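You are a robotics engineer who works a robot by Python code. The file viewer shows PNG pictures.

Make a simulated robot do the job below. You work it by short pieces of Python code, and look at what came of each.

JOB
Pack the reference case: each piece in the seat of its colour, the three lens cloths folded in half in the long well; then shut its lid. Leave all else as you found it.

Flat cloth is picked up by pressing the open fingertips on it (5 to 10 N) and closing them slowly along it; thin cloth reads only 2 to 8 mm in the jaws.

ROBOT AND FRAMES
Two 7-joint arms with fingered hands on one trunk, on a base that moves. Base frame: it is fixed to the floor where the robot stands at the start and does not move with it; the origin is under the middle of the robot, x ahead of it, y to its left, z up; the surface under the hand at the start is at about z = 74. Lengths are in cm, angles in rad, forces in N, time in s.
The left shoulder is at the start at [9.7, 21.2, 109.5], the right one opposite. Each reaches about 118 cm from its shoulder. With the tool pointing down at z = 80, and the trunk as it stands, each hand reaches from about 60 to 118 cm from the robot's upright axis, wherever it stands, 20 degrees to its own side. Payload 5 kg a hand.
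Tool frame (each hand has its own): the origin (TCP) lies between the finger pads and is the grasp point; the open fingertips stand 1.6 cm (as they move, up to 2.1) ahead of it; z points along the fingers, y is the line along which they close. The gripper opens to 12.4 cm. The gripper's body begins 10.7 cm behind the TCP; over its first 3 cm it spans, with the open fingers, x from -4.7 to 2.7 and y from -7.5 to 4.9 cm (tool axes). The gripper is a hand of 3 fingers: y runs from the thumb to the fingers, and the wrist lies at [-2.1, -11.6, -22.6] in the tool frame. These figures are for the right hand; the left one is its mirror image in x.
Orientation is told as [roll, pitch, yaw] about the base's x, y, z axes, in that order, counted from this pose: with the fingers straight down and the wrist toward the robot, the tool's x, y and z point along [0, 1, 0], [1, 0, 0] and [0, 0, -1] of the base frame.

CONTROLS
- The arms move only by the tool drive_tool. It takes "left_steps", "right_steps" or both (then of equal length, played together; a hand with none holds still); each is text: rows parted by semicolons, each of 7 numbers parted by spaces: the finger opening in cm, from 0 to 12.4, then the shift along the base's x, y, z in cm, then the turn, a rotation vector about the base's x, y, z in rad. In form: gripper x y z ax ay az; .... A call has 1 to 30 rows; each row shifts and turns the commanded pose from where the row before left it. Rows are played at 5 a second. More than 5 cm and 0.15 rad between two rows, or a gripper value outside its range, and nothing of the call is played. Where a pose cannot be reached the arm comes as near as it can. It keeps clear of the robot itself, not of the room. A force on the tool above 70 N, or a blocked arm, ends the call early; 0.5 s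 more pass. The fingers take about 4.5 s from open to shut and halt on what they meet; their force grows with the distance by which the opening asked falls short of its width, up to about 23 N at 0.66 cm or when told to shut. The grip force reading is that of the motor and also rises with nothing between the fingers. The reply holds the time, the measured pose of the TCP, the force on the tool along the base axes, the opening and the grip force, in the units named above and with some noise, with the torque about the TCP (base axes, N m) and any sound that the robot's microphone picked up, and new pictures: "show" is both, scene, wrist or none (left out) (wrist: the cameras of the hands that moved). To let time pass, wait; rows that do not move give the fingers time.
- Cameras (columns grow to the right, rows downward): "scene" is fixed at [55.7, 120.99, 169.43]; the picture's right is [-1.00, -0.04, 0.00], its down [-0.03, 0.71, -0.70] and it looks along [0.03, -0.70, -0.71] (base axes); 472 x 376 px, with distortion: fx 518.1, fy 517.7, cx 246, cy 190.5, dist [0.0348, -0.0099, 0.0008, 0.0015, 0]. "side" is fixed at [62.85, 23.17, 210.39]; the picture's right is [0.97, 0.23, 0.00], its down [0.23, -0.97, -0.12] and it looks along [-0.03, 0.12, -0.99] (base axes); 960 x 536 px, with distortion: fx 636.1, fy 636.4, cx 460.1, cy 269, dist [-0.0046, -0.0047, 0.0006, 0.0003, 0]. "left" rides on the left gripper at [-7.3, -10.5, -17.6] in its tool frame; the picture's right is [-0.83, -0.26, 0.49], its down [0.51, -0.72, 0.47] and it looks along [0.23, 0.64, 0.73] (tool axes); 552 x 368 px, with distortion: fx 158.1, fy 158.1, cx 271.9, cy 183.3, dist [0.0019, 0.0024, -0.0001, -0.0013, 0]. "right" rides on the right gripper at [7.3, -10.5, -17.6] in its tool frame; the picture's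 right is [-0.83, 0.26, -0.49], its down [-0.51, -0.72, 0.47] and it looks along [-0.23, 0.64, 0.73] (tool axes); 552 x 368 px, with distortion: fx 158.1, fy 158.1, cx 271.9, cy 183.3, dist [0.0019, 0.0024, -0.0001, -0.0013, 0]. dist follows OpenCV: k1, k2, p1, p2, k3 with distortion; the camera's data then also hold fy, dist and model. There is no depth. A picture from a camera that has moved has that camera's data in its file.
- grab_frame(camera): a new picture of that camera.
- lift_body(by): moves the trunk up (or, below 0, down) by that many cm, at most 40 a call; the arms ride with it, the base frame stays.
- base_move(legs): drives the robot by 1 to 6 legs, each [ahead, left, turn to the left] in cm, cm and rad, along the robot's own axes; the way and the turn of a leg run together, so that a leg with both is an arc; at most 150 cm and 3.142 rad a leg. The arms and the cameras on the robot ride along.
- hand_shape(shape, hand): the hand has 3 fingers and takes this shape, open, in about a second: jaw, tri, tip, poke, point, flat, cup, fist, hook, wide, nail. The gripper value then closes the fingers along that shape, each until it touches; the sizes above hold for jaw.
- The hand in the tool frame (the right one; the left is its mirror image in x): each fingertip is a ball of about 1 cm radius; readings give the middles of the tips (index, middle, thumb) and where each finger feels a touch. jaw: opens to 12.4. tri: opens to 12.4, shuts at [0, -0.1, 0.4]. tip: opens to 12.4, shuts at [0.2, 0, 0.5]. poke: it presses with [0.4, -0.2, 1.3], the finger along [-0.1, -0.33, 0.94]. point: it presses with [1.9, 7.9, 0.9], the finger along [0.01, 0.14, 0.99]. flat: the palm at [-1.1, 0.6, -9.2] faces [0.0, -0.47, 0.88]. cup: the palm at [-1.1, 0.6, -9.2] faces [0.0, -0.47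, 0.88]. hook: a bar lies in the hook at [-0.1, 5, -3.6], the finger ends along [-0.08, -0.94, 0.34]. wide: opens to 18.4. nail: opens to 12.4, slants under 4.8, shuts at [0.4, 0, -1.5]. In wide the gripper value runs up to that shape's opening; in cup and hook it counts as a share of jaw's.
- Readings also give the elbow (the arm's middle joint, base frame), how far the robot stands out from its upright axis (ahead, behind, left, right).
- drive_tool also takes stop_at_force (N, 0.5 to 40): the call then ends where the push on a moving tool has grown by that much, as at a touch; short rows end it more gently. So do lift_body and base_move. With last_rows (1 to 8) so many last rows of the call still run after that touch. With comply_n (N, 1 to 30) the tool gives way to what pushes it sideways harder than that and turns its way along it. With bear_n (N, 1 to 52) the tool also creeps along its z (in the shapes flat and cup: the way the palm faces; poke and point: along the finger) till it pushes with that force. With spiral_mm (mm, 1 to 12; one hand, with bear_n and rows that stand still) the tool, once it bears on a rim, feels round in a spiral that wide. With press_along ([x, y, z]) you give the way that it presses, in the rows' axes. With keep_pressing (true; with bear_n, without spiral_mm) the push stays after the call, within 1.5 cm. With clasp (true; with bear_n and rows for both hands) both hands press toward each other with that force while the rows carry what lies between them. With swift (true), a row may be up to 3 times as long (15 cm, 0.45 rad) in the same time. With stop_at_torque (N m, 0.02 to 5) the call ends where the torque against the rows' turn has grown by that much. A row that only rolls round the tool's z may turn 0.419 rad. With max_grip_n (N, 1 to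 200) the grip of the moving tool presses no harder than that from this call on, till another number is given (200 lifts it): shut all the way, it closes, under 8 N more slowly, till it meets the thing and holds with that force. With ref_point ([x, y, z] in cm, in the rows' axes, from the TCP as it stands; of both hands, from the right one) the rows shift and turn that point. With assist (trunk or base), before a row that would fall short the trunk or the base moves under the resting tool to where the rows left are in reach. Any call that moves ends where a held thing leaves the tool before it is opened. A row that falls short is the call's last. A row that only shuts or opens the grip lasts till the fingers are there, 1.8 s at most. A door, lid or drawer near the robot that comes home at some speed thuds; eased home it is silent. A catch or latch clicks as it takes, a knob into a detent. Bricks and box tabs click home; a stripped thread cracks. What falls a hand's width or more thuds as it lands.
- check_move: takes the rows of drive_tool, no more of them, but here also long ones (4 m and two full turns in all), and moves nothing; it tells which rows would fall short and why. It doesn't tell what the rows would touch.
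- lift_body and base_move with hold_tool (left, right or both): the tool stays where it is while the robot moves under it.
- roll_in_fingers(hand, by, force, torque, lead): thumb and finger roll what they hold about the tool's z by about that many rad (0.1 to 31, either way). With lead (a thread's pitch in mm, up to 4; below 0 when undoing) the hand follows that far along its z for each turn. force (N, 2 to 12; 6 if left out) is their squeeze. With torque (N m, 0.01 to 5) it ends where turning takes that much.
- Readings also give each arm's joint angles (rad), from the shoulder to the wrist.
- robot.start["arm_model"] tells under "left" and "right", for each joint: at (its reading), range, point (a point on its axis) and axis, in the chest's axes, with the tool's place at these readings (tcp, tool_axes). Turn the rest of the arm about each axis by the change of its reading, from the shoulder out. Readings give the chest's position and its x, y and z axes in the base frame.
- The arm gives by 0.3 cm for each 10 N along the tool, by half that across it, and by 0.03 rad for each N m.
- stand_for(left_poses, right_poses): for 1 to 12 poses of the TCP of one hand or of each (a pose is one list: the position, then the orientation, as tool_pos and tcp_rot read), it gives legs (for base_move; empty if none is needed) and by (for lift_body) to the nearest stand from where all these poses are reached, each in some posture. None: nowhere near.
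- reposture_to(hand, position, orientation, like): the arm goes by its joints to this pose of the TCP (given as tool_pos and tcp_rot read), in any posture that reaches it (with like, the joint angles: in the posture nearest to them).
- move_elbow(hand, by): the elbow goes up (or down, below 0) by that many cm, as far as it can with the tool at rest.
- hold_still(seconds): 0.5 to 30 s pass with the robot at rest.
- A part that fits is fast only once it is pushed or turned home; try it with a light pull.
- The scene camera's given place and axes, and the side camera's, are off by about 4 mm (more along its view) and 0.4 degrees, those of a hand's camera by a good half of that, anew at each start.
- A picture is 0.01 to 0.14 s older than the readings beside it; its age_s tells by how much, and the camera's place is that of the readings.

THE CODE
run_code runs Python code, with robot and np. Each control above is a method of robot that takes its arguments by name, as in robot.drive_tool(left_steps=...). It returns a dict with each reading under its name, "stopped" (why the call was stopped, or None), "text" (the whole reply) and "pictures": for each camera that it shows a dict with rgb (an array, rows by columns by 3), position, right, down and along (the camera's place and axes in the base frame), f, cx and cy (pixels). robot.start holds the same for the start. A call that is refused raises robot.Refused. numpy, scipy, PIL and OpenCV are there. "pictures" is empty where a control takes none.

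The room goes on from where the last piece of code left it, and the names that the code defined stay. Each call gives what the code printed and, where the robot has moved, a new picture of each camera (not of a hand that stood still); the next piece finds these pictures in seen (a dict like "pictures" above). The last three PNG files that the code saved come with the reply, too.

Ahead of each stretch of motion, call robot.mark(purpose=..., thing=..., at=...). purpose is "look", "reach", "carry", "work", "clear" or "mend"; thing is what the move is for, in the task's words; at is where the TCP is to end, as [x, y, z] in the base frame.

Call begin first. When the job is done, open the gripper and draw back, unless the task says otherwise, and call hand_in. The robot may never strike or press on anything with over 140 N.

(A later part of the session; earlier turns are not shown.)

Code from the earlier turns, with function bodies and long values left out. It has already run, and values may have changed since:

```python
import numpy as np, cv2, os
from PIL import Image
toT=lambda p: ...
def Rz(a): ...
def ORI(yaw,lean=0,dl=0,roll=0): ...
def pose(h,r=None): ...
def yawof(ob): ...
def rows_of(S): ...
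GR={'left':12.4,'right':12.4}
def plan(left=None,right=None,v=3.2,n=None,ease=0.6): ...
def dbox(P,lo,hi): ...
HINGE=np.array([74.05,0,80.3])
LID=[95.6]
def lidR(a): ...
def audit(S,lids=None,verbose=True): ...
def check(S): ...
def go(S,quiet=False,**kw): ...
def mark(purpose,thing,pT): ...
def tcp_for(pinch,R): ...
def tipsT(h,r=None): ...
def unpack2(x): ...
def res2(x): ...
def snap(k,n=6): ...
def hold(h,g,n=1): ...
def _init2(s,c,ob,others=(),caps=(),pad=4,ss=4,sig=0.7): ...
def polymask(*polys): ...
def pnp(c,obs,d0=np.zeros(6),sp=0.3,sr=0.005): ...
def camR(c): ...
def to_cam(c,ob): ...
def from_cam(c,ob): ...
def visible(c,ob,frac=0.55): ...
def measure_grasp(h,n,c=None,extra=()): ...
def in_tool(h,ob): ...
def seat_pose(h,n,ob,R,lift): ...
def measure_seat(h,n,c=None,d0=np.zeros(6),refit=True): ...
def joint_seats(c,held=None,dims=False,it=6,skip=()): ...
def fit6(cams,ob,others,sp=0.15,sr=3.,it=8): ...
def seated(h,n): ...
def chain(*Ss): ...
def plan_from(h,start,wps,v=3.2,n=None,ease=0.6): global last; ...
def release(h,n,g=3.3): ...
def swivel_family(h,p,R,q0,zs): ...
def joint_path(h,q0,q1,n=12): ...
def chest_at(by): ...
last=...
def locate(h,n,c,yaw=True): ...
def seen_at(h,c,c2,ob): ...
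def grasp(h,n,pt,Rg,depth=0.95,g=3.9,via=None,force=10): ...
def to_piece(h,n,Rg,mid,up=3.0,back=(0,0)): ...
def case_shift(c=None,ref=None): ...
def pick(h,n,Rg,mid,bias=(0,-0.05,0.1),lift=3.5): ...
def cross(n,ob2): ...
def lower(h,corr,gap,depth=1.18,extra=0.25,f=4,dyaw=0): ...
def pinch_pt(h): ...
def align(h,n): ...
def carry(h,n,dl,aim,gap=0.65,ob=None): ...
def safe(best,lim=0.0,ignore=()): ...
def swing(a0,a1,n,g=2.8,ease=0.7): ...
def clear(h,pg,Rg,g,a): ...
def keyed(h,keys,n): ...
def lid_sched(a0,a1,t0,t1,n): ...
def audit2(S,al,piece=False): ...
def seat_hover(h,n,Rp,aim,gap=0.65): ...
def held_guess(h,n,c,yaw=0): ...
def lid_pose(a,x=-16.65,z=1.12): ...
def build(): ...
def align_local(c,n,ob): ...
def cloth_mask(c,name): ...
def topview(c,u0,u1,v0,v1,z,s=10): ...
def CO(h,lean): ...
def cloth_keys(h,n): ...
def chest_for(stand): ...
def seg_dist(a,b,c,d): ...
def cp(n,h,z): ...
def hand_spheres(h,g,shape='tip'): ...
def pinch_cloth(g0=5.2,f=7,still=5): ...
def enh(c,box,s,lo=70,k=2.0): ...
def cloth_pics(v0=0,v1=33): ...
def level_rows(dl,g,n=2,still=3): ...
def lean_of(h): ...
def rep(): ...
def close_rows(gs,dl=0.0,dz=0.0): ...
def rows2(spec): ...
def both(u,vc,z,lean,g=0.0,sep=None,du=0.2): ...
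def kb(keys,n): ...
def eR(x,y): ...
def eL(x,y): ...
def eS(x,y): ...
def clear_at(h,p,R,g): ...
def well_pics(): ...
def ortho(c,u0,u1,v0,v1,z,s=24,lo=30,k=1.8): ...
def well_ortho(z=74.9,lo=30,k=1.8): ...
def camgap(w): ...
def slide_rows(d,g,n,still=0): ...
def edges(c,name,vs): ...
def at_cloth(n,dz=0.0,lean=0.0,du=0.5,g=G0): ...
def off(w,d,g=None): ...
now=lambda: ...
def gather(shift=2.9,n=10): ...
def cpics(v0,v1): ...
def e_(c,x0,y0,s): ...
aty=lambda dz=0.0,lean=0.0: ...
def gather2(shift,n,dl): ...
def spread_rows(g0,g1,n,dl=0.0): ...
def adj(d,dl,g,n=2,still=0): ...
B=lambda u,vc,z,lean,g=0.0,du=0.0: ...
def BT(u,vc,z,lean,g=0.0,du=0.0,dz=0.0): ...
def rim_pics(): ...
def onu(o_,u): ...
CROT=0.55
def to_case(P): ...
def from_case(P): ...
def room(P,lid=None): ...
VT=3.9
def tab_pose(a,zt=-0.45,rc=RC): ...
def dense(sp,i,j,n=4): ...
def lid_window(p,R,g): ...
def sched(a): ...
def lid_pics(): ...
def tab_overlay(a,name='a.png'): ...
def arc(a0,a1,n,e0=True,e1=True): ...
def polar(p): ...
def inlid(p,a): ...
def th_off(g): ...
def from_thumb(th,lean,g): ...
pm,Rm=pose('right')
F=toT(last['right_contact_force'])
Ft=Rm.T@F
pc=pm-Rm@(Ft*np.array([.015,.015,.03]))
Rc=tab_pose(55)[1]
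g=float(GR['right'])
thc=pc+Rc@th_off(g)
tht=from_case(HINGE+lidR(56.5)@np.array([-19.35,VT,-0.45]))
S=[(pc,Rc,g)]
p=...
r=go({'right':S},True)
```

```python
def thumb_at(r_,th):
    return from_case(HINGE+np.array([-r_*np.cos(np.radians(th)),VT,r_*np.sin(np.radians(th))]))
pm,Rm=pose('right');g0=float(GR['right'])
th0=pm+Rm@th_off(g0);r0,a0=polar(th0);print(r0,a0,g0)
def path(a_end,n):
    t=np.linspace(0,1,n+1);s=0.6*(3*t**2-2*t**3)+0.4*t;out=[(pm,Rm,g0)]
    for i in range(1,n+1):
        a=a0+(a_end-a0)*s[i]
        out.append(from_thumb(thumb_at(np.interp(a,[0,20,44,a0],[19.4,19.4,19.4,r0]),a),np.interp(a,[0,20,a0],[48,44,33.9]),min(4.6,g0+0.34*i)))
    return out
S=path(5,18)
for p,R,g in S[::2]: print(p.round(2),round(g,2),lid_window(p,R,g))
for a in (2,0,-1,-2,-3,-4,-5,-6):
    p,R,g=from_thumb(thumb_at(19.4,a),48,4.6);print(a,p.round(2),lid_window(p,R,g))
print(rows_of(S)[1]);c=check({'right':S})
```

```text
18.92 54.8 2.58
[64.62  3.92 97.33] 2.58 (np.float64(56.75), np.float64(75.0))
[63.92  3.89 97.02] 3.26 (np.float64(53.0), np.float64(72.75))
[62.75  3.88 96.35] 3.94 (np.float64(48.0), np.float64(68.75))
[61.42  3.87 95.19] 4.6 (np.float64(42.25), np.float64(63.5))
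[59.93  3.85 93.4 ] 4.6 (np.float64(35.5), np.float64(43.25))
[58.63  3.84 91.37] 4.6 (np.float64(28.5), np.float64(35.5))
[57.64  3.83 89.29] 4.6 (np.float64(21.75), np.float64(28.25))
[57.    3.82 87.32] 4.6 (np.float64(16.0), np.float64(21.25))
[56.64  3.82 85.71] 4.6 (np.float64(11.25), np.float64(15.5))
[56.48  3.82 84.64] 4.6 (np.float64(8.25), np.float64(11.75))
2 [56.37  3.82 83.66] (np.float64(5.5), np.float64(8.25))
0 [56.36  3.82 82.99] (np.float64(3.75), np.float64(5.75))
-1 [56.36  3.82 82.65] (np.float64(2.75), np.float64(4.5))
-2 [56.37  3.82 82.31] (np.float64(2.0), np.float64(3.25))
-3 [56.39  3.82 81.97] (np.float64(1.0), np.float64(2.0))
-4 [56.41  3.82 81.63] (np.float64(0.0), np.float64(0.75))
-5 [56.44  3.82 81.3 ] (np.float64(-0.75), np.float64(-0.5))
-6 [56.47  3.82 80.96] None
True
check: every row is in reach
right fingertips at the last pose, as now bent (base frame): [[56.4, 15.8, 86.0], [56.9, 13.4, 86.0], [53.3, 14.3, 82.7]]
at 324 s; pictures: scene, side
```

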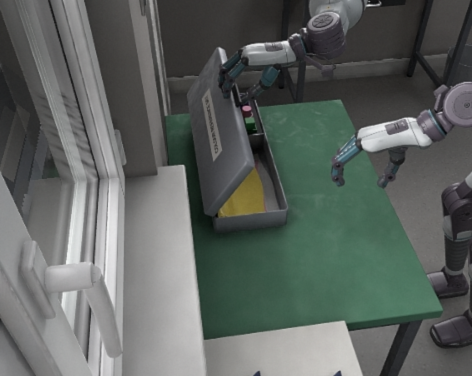

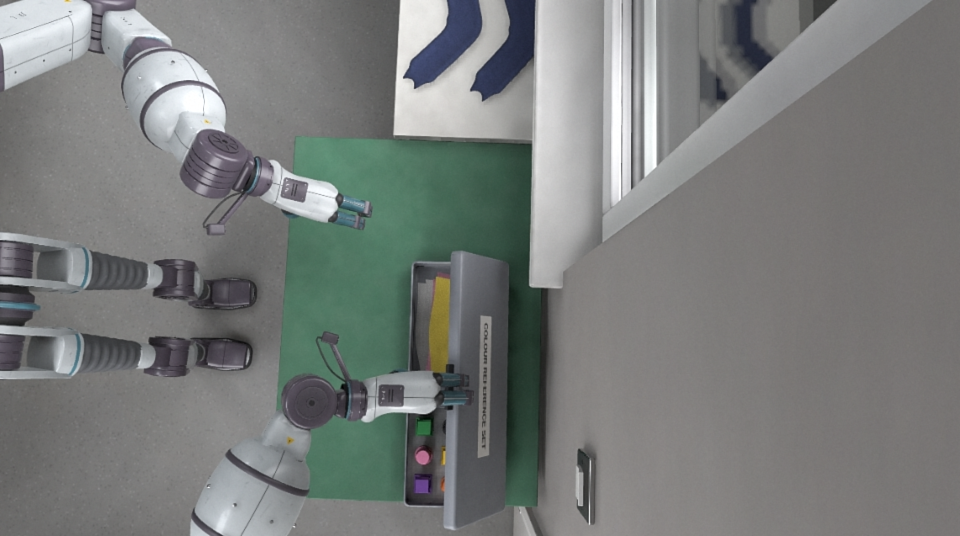

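```python
def path(a_end,n):
    t=np.linspace(0,1,n+1);s=0.6*(3*t**2-2*t**3)+0.4*t;out=[(pm,Rm,g0)]
    for i in range(1,n+1):
        a=a0+(a_end-a0)*s[i]
        out.append(from_thumb(thumb_at(np.interp(a,[0,20,44,a0],[19.4,19.4,19.4,r0]),a),np.interp(a,[0,20,a0],[50.5,45,33.9]),min(4.96,g0+0.34*i)))
    return out
S=path(5,20)
E=[from_thumb(thumb_at(19.4,a),50,4.96) for a in (0,-4,-7)]
LID[0]=95.6
audit({'right':S+E})
for e in E: print(e[0].round(2),lid_window(*e))
c=check({'right':S+E})
if 'every row is in reach' in c['text']:
    mark('work','lid',S[-1][0])
    r=go({'right':S},True)
    print(r['stopped']);print([l for l in r['text'].split('\n') if 'sound' in l or 'heard' in l])
    rep()
    for t in tipsT('right'): print(polar(t))
    lid_pics();tab_overlay(8.5)
```

```text
right 23 rows; ik err 0.00 end q [ 0.96  0.7  -1.59  1.72 -0.88 -1.2   1.99] end elbow [ 15.05 -34.39 106.39] min elbow z 106 {'table': (2.8, 23, 10), 'case': (0.5, 23, 10)}
[56.38  3.82 83.19] (np.float64(3.5), np.float64(7.5))
[56.43  3.82 81.84] (np.float64(0.0), np.float64(2.25))
[56.53  3.82 80.83] (np.float64(-2.75), np.float64(-1.5))
check: every row is in reach
right fingertips at the last pose, as now bent (base frame): [[56.3, 15.8, 82.2], [56.9, 13.4, 82.3], [53.4, 14.3, 78.8]]
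None
[]
left [42.04 33.53 94.06] lean 11.9 F [ 0.57 -0.21  0.2 ] M [0.03 0.11 0.  ] open 7.29 grip 0.1 touch [None, None, [0.17, -0.7, 0.55]]
   tips [[46.57, 32.07, 94.46], [46.83, 34.36, 94.54], [37.46, 34.15, 92.76]]
right [56.52  3.84 84.7 ] lean 49.1 F [-1.65  1.44 -1.6 ] M [-0.08 -0.1  -0.32] open 5.04 grip 0.1 touch [None, None, [0.01, -2.98, -0.79]]
   tips [[59.11, 4.75, 86.9], [59.18, 2.25, 87.06], [54.36, 3.8, 81.82]]
(np.float64(16.11), np.float64(24.2))
(np.float64(16.14), np.float64(24.8))
(np.float64(19.51), np.float64(4.5))
at 329 s; pictures: scene, right, side, b.png, c.png, a.png
```

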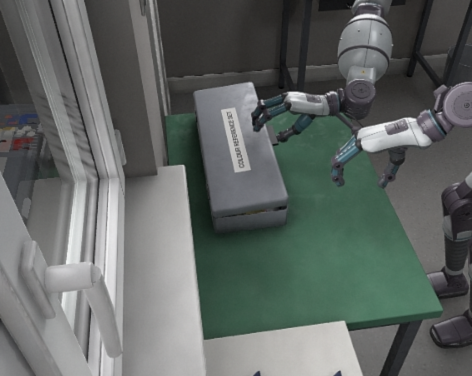

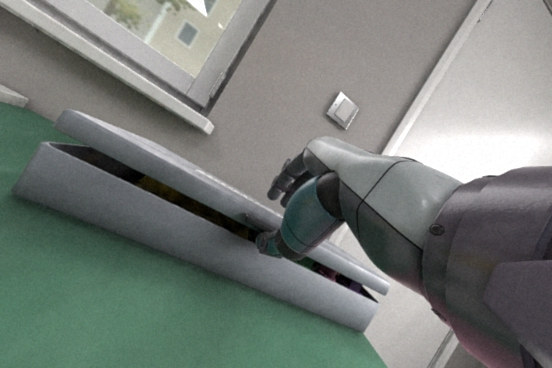

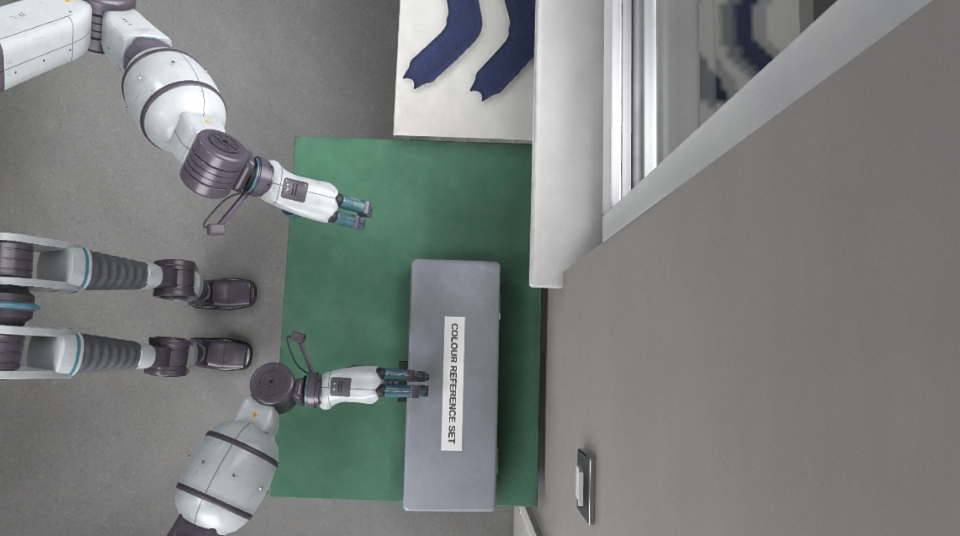

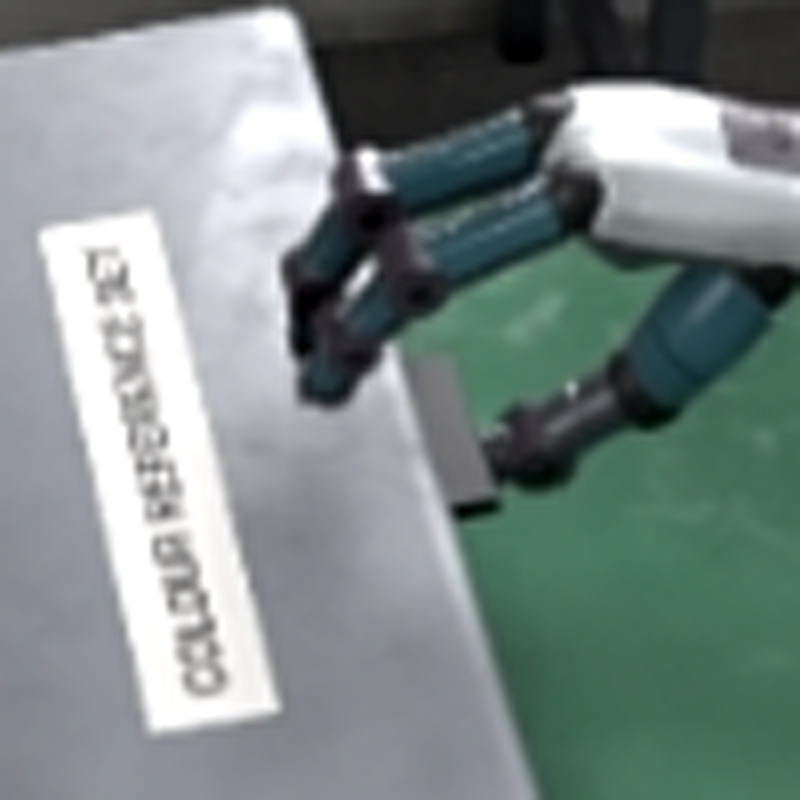

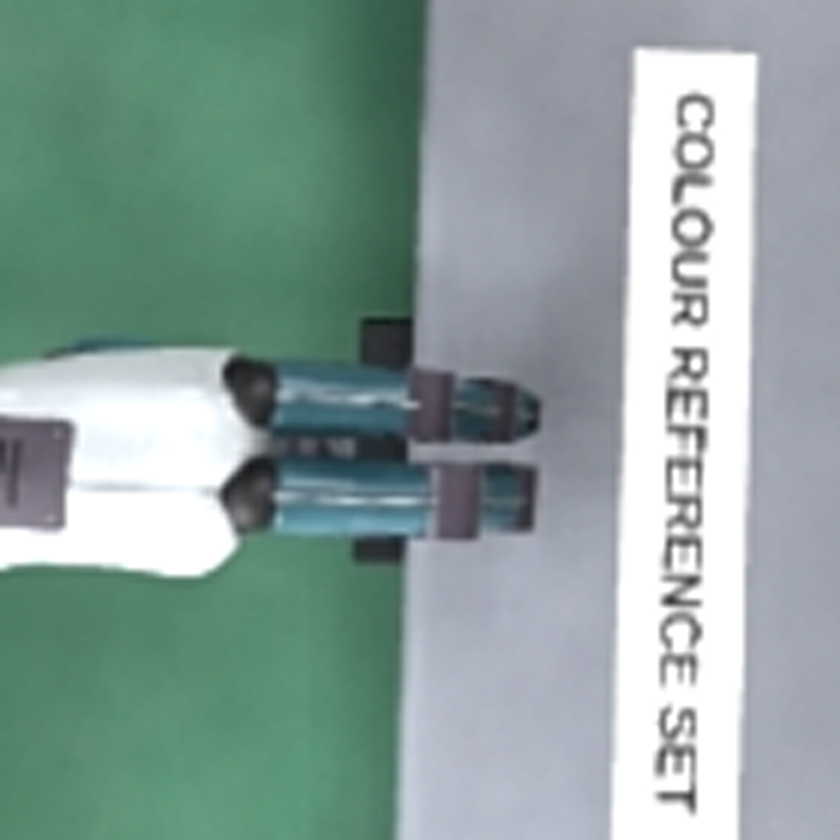

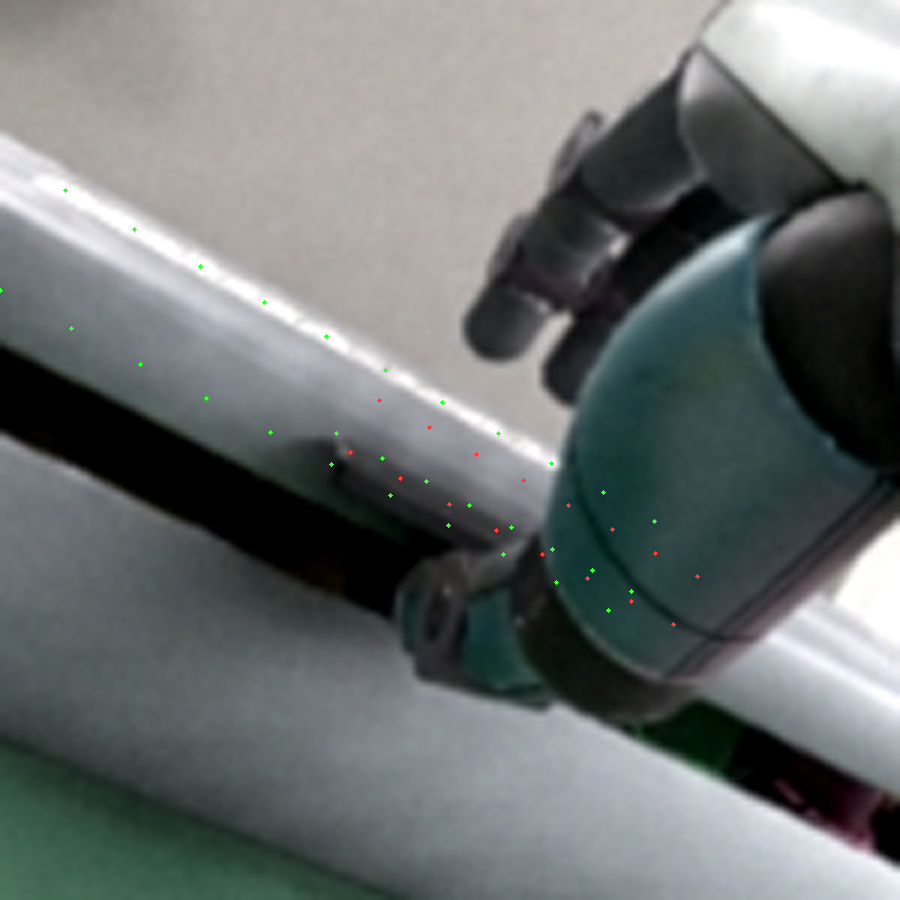

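```python
p,R=pose('right');g=float(GR['right'])
dz=np.cumsum([0,.3,.45,.45,.4,.3,.25,.25,.2,.2,.2,.15,.15,.15,.15,.15,.15,.15,.15,.15,.15])
S=[(p-np.array([0,0,d]),R,g) for d in dz]
print(clear_at('right',*S[-1]))
mark('work','lid',p-np.array([0,0,3.5]))
r=go({'right':S},True,stop_at_force=8)
print(r['stopped']);print(r['text'])
rep()
lid_pics();tab_overlay(0)
```

```text
{'table': (2.2, 10), 'case': (0.5, 10)}
stopped in row 16 (right hand): the force on the tool changed by as much as was asked; the commanded pose now lies on the row's line, as far along as the tool got
clock: 332.5
left_tool_pos: [34.77, 40.94, 94.05]
left_tcp_rot: [0.03, -0.206, 0.049]
left_contact_force: [0.5, -0.1, 0.2]
left_moment: [0.0, 0.09, -0.01]
left_opening: 7.29
left_grip_force: 0.0
left_shape: jaw
left_fingertips: [[-0.82, 4.68, 0.54], [1.49, 4.63, 0.52], [-0.06, -4.79, 0.33]]
left_joint angles: [0.398, 0.777, -0.508, 2.323, 0.237, -1.288, 0.716]
left_elbow: [-15.39, 66.7, 101.0]
right_tool_pos: [54.73, 14.53, 81.48]
right_tcp_rot: [-0.006, -0.868, 0.197]
right_contact_force: [-1.0, 0.8, 4.1]
right_moment: [-0.05, -0.23, -0.33]
right_opening: 4.91
right_grip_force: 0.2
right_shape: jaw
right_fingertips: [[0.81, 3.44, 0.5], [-1.52, 3.53, 0.47], [-0.05, -3.45, 0.41]]
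right_touch: [[0.7, 2.8, 0.97], [-1.59, 3.19, 1.58], -]
right_joint angles: [0.958, 0.709, -1.574, 1.742, -0.857, -1.204, 1.967]
right_elbow: [21.29, -30.99, 106.53]
right joints allow a turn about the tool's z of: [3.142, -2.094]
trunk travel left (down, up): [-53.6, 2.7]
robot x, y, heading: [-16.51, 12.01, 0.202]
stands out: [74.0, 26.0, 63.0, 58.0]
chest position: [-15.66, 12.11, 135.76]
chest axes: [[0.9549, 0.192, -0.2265], [-0.1971, 0.9804, 0.0], [0.222, 0.0446, 0.974]]
heard: thud
stops so far: 1
stopped in row 16 (right hand): the force on the tool changed by as much as was asked; the commanded pose now lies on the row's line, as far along as the tool got
left [41.96 33.53 94.05] lean 11.9 F [ 0.47 -0.19  0.2 ] M [ 0.02  0.09 -0.01] open 7.29 grip 0.0 touch [None, None, [0.17, -0.7, 0.55]]
   tips [[46.5, 32.06, 94.45], [46.76, 34.35, 94.53], [37.38, 34.14, 92.75]]
right [56.5   3.79 81.48] lean 49.7 F [-0.83  0.98  4.1 ] M [-0.09 -0.22 -0.33] open 4.91 grip 0.2 touch [[0.7, 2.8, 0.97], [-1.59, 3.19, 1.58], None]
   tips [[59.1, 4.6, 83.78], [59.14, 2.27, 83.88], [54.58, 3.72, 78.58]]
at 332 s; pictures: scene, right, side, b.png, c.png, a.png
```

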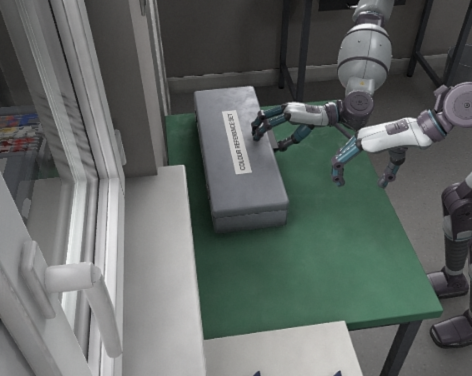

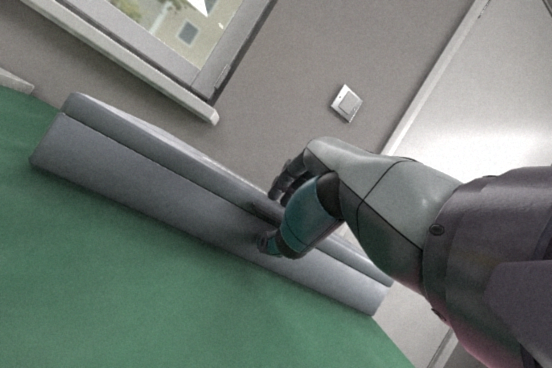

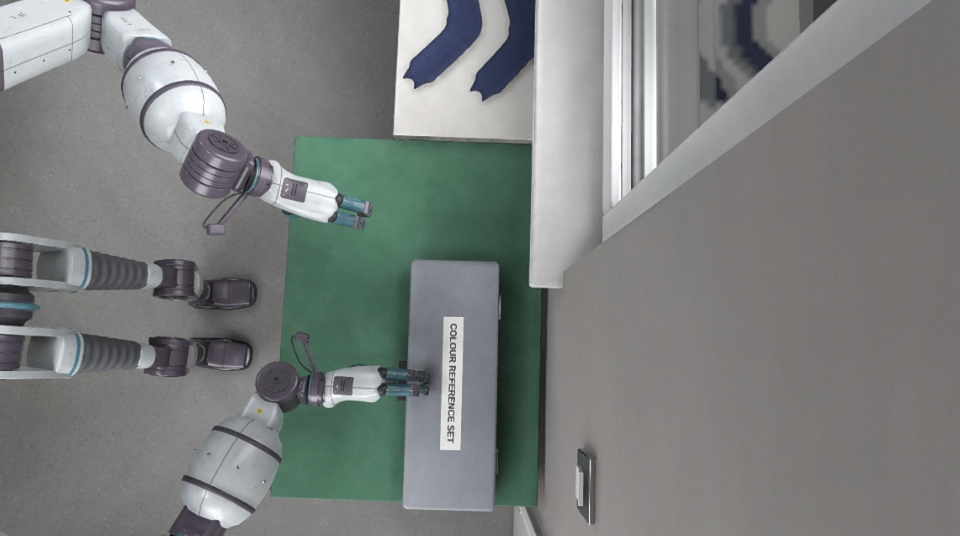

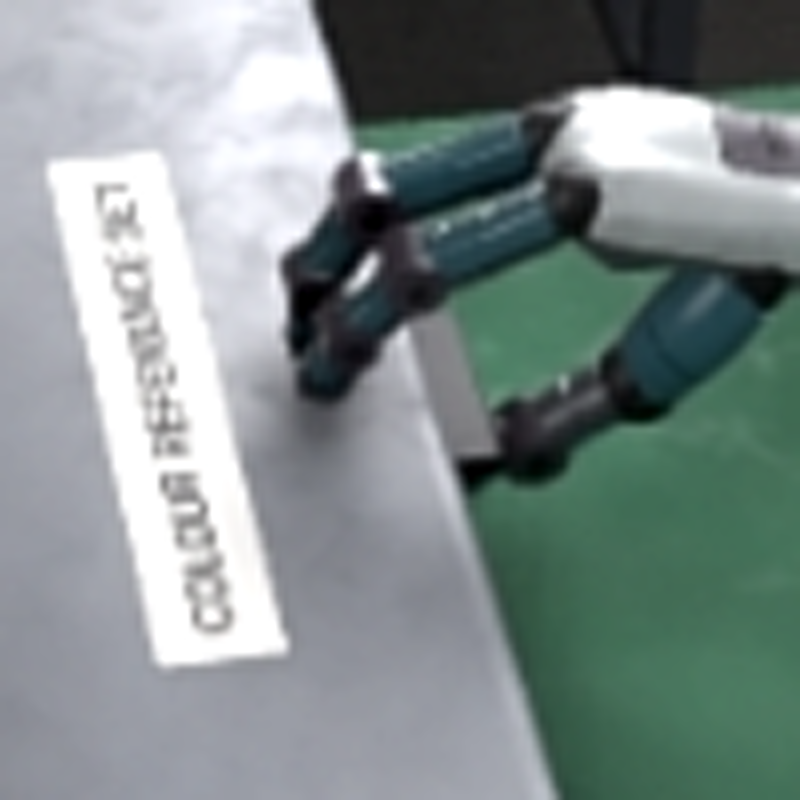

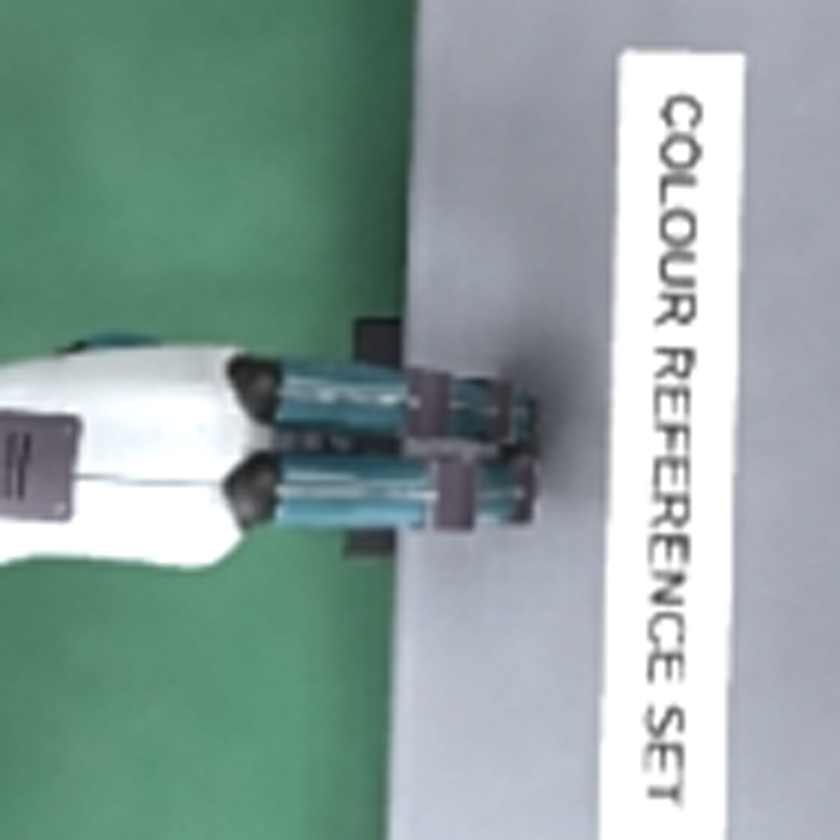

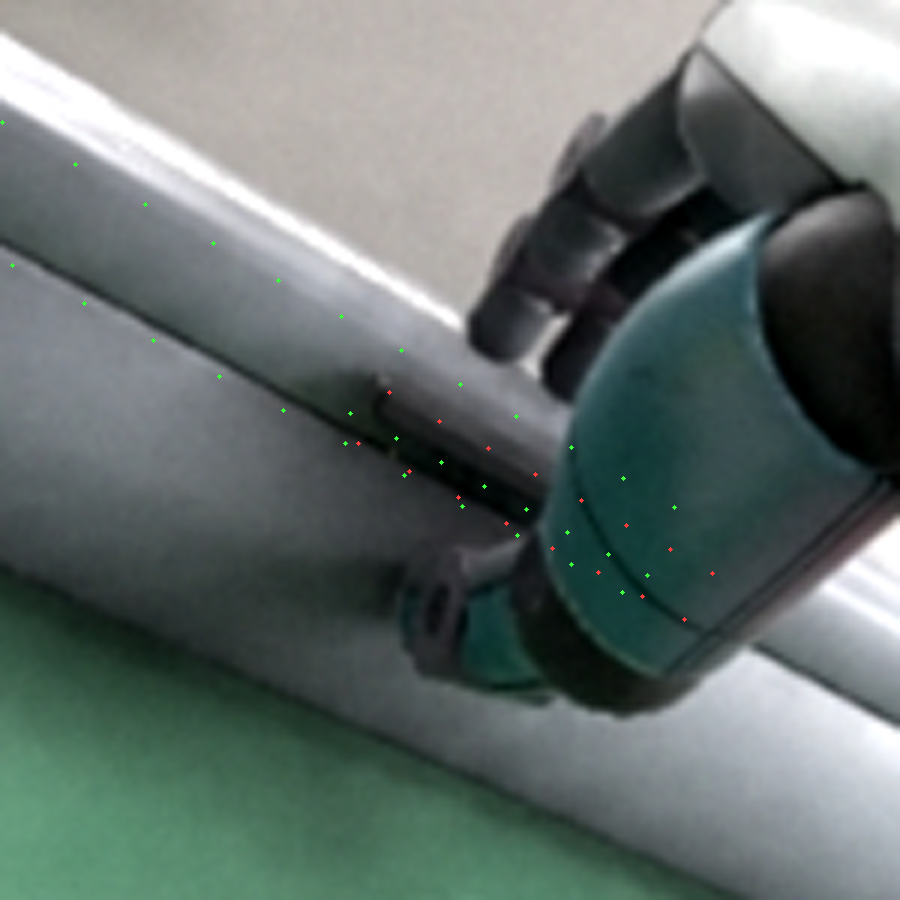

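```python
cR,cS,cL=snap('right',8),snap('scene',10),snap('left',8)
Image.fromarray(enh(cR,(20,80,400,330),3,15,1.2)).save('a.png')
Image.fromarray(enh(cS,(195,180,305,245),10,15,1.2)).save('b.png')
Image.fromarray(enh(cL,(0,0,552,368),2,15,1.2)).save('c.png')
```

```text
at 332 s; pictures: a.png, b.png, c.png
```

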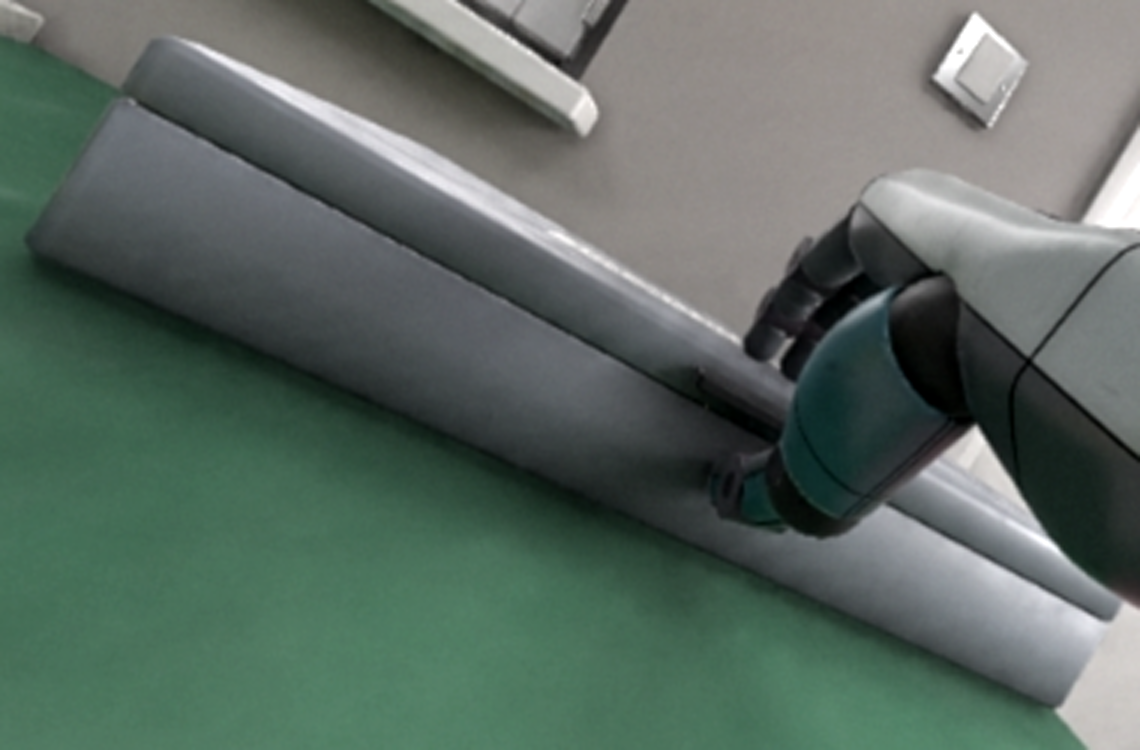

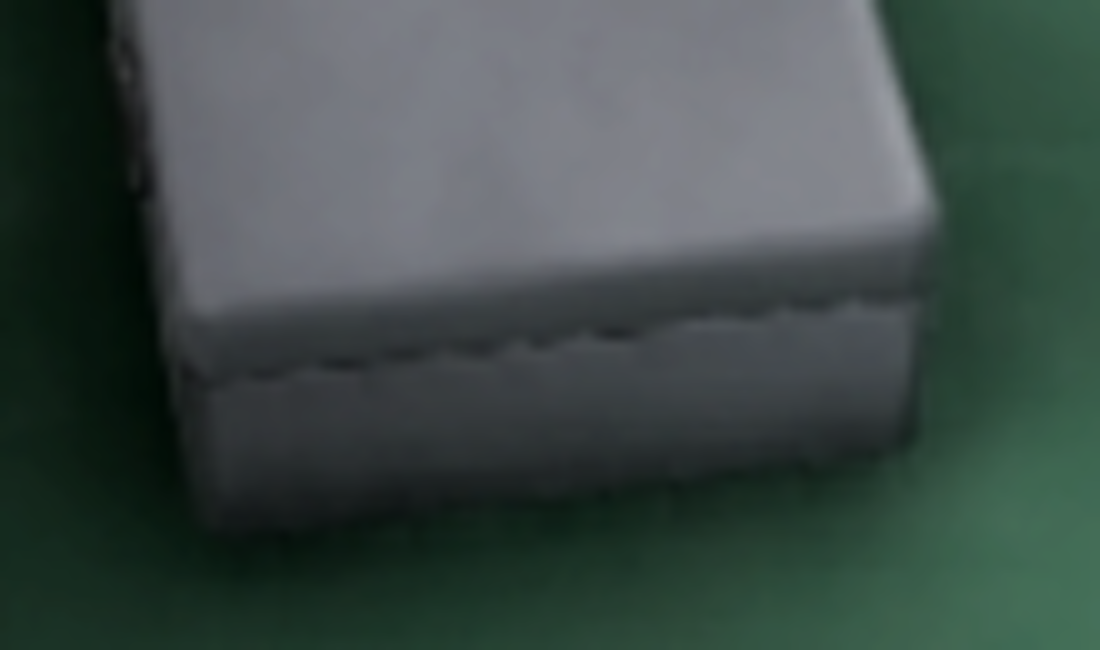

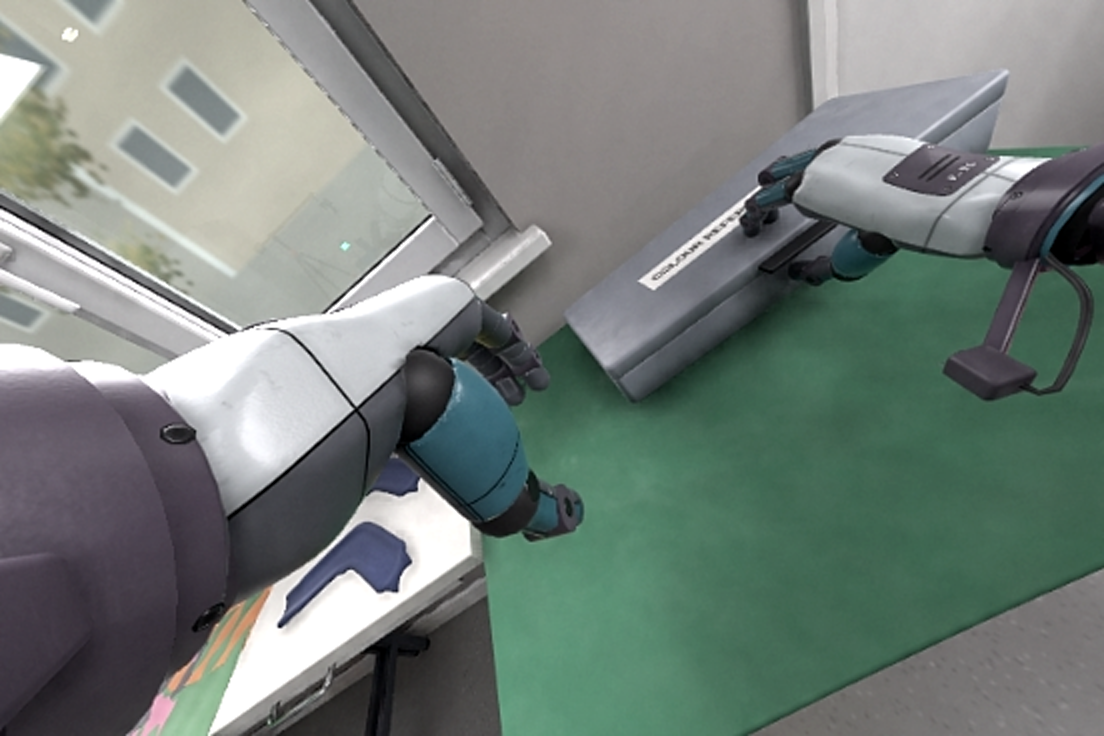

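```python
p,R=pose('right')
S=keyed('right',[(2,p+np.array([-1.2,0,0.6]),R,5.8),(4,p+np.array([-4.2,-.2,1.8]),ORI(0,47),6.8),(8,(46.5,1.5,88.5),ORI(0,32),8.4),(13,(42,-1,94),ORI(0,15),9.5)],13)
for p_,R_,g_ in S[:7]:
    print((p_+R_@th_off(g_)).round(2),(p_+R_@np.array([0,g_/2+1,.45])).round(2))
audit({'right':S},lids=[0]*len(S));print(rows_of(S)[1])
c=check({'right':S})
if 'every row is in reach' in c['text'] and rows_of(S)[1]:
    mark('clear','lid',S[-1][0])
    r=go({'right':S},True)
    print(r['stopped']);print([l for l in r['text'].split('\n') if 'sound' in l or 'heard' in l])
    rep()
    cR,cS,cD=snap('right',8),snap('scene',10),snap('side',8)
    Image.fromarray(enh(cR,(0,0,552,368),2,15,1.2)).save('a.png')
    Image.fromarray(enh(cS,(160,70,330,250),5,15,1.2)).save('b.png')
    Image.fromarray(enh(cD,(260,120,560,536),2,15,1.2)).save('c.png')
```

```text
[54.52  3.78 78.6 ] [59.09  3.79 83.84]
[54.03  3.77 78.68] [58.81  3.8  84.16]
[53.05  3.77 78.88] [58.16  3.8  84.76]
[51.49  3.72 79.23] [57.02  3.73 85.41]
[49.55  3.59 79.82] [55.63  3.59 86.19]
[47.7   3.27 80.84] [54.4   3.27 87.22]
[45.76  2.72 82.29] [53.2   2.72 88.48]
right 13 rows; ik err 0.00 end q [ 1.15  1.02 -1.47  2.34  0.1  -1.33  1.5 ] end elbow [ 11.88 -45.05 118.69] min elbow z 106 {'table': (3.5, 0, 10), 'case': (0.5, 0, 10), 'lid': (0.3, 0, 11)}
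True
check: every row is in reach
right fingertips at the last pose, as now bent (base frame): [[44.7, 8.6, 94.4], [45.1, 6.3, 94.4], [38.2, 6.5, 92.7]]
None
[]
left [42.03 33.54 94.03] lean 11.8 F [ 0.37 -0.17  0.1 ] M [ 0.03  0.08 -0.01] open 7.29 grip 0.0 touch [None, None, [0.17, -0.7, 0.55]]
   tips [[46.56, 32.07, 94.43], [46.82, 34.36, 94.5], [37.44, 34.15, 92.73]]
right [42.01 -0.99 93.96] lean 14.6 F [-0.98  0.7   0.4 ] M [-0.09 -0.09 -0.11] open 9.46 grip 0.1 touch [[0.7, 2.8, 0.97], [-1.59, 3.19, 1.58], None]
   tips [[47.58, -0.0, 94.94], [47.67, -2.59, 94.93], [36.4, -1.05, 92.16]]
at 336 s; pictures: scene, right, side, a.png, b.png, c.png
```

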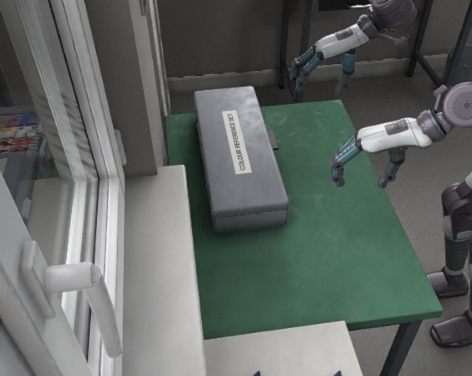

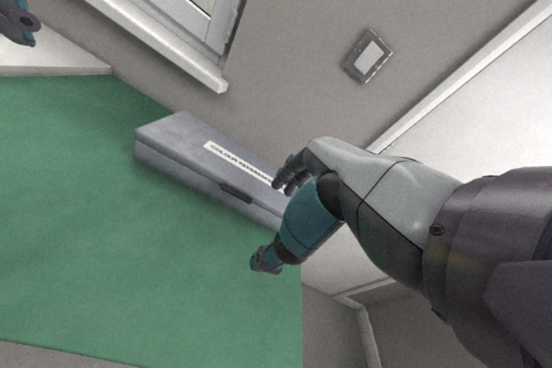

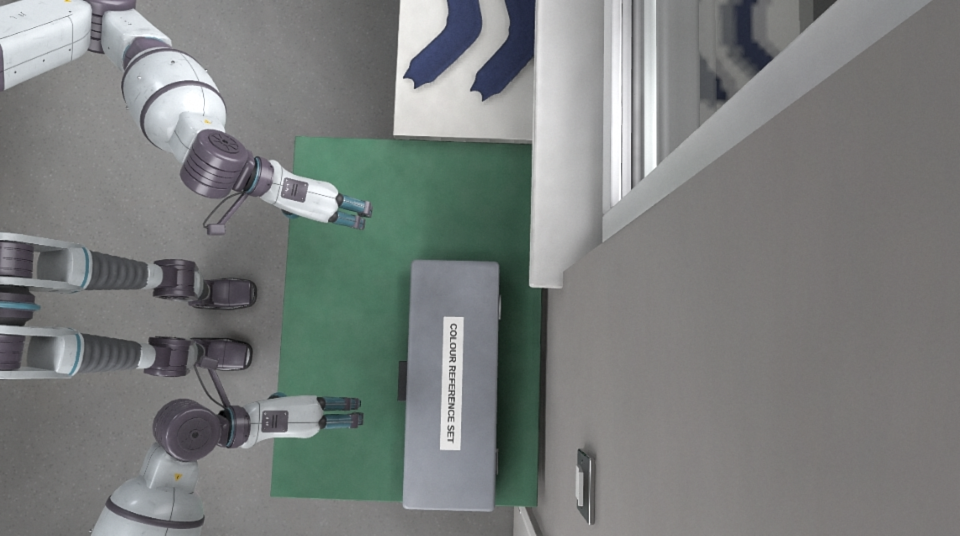

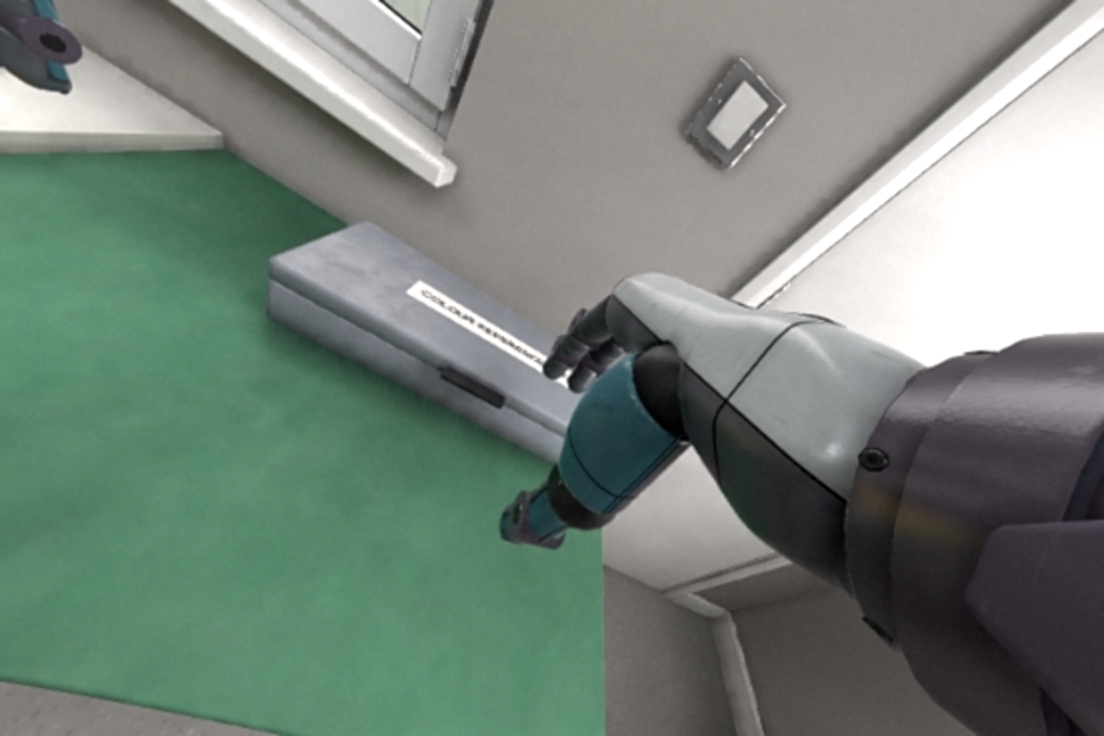

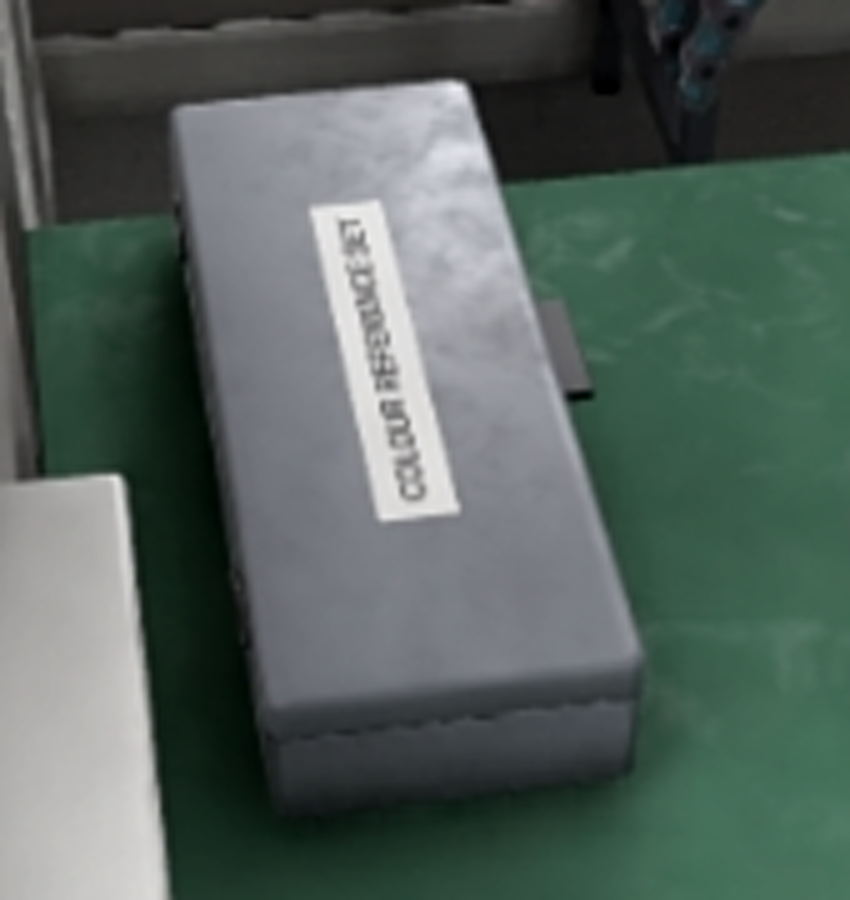

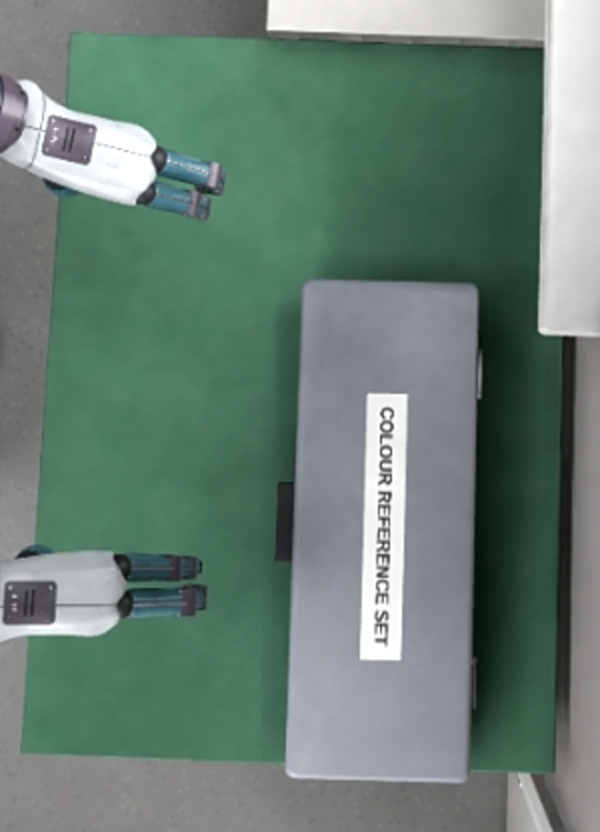

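```python
st=robot.start['pictures'];print(st.keys())
Image.fromarray(np.r_[st['side']['rgb'],np.clip(cD['rgb'],0,255).astype(np.uint8)]).save('a.png')
Image.fromarray(np.c_[st['scene']['rgb'].transpose(2,0,1),np.clip(cS['rgb'],0,255).astype(np.uint8).transpose(2,0,1)].transpose(1,2,0)).resize((1888,752),Image.LANCZOS).save('b.png')
print([l for l in r['text'].split('\n') if 'touch' in l or 'force' in l])
```

```text
dict_keys(['scene', 'right', 'left', 'side'])
['left_contact_force: [0.4, -0.1, 0.1]', 'left_grip_force: 0.0', 'right_contact_force: [-1.1, 0.5, 0.4]', 'right_grip_force: 0.1']
at 336 s; pictures: a.png, b.png
```

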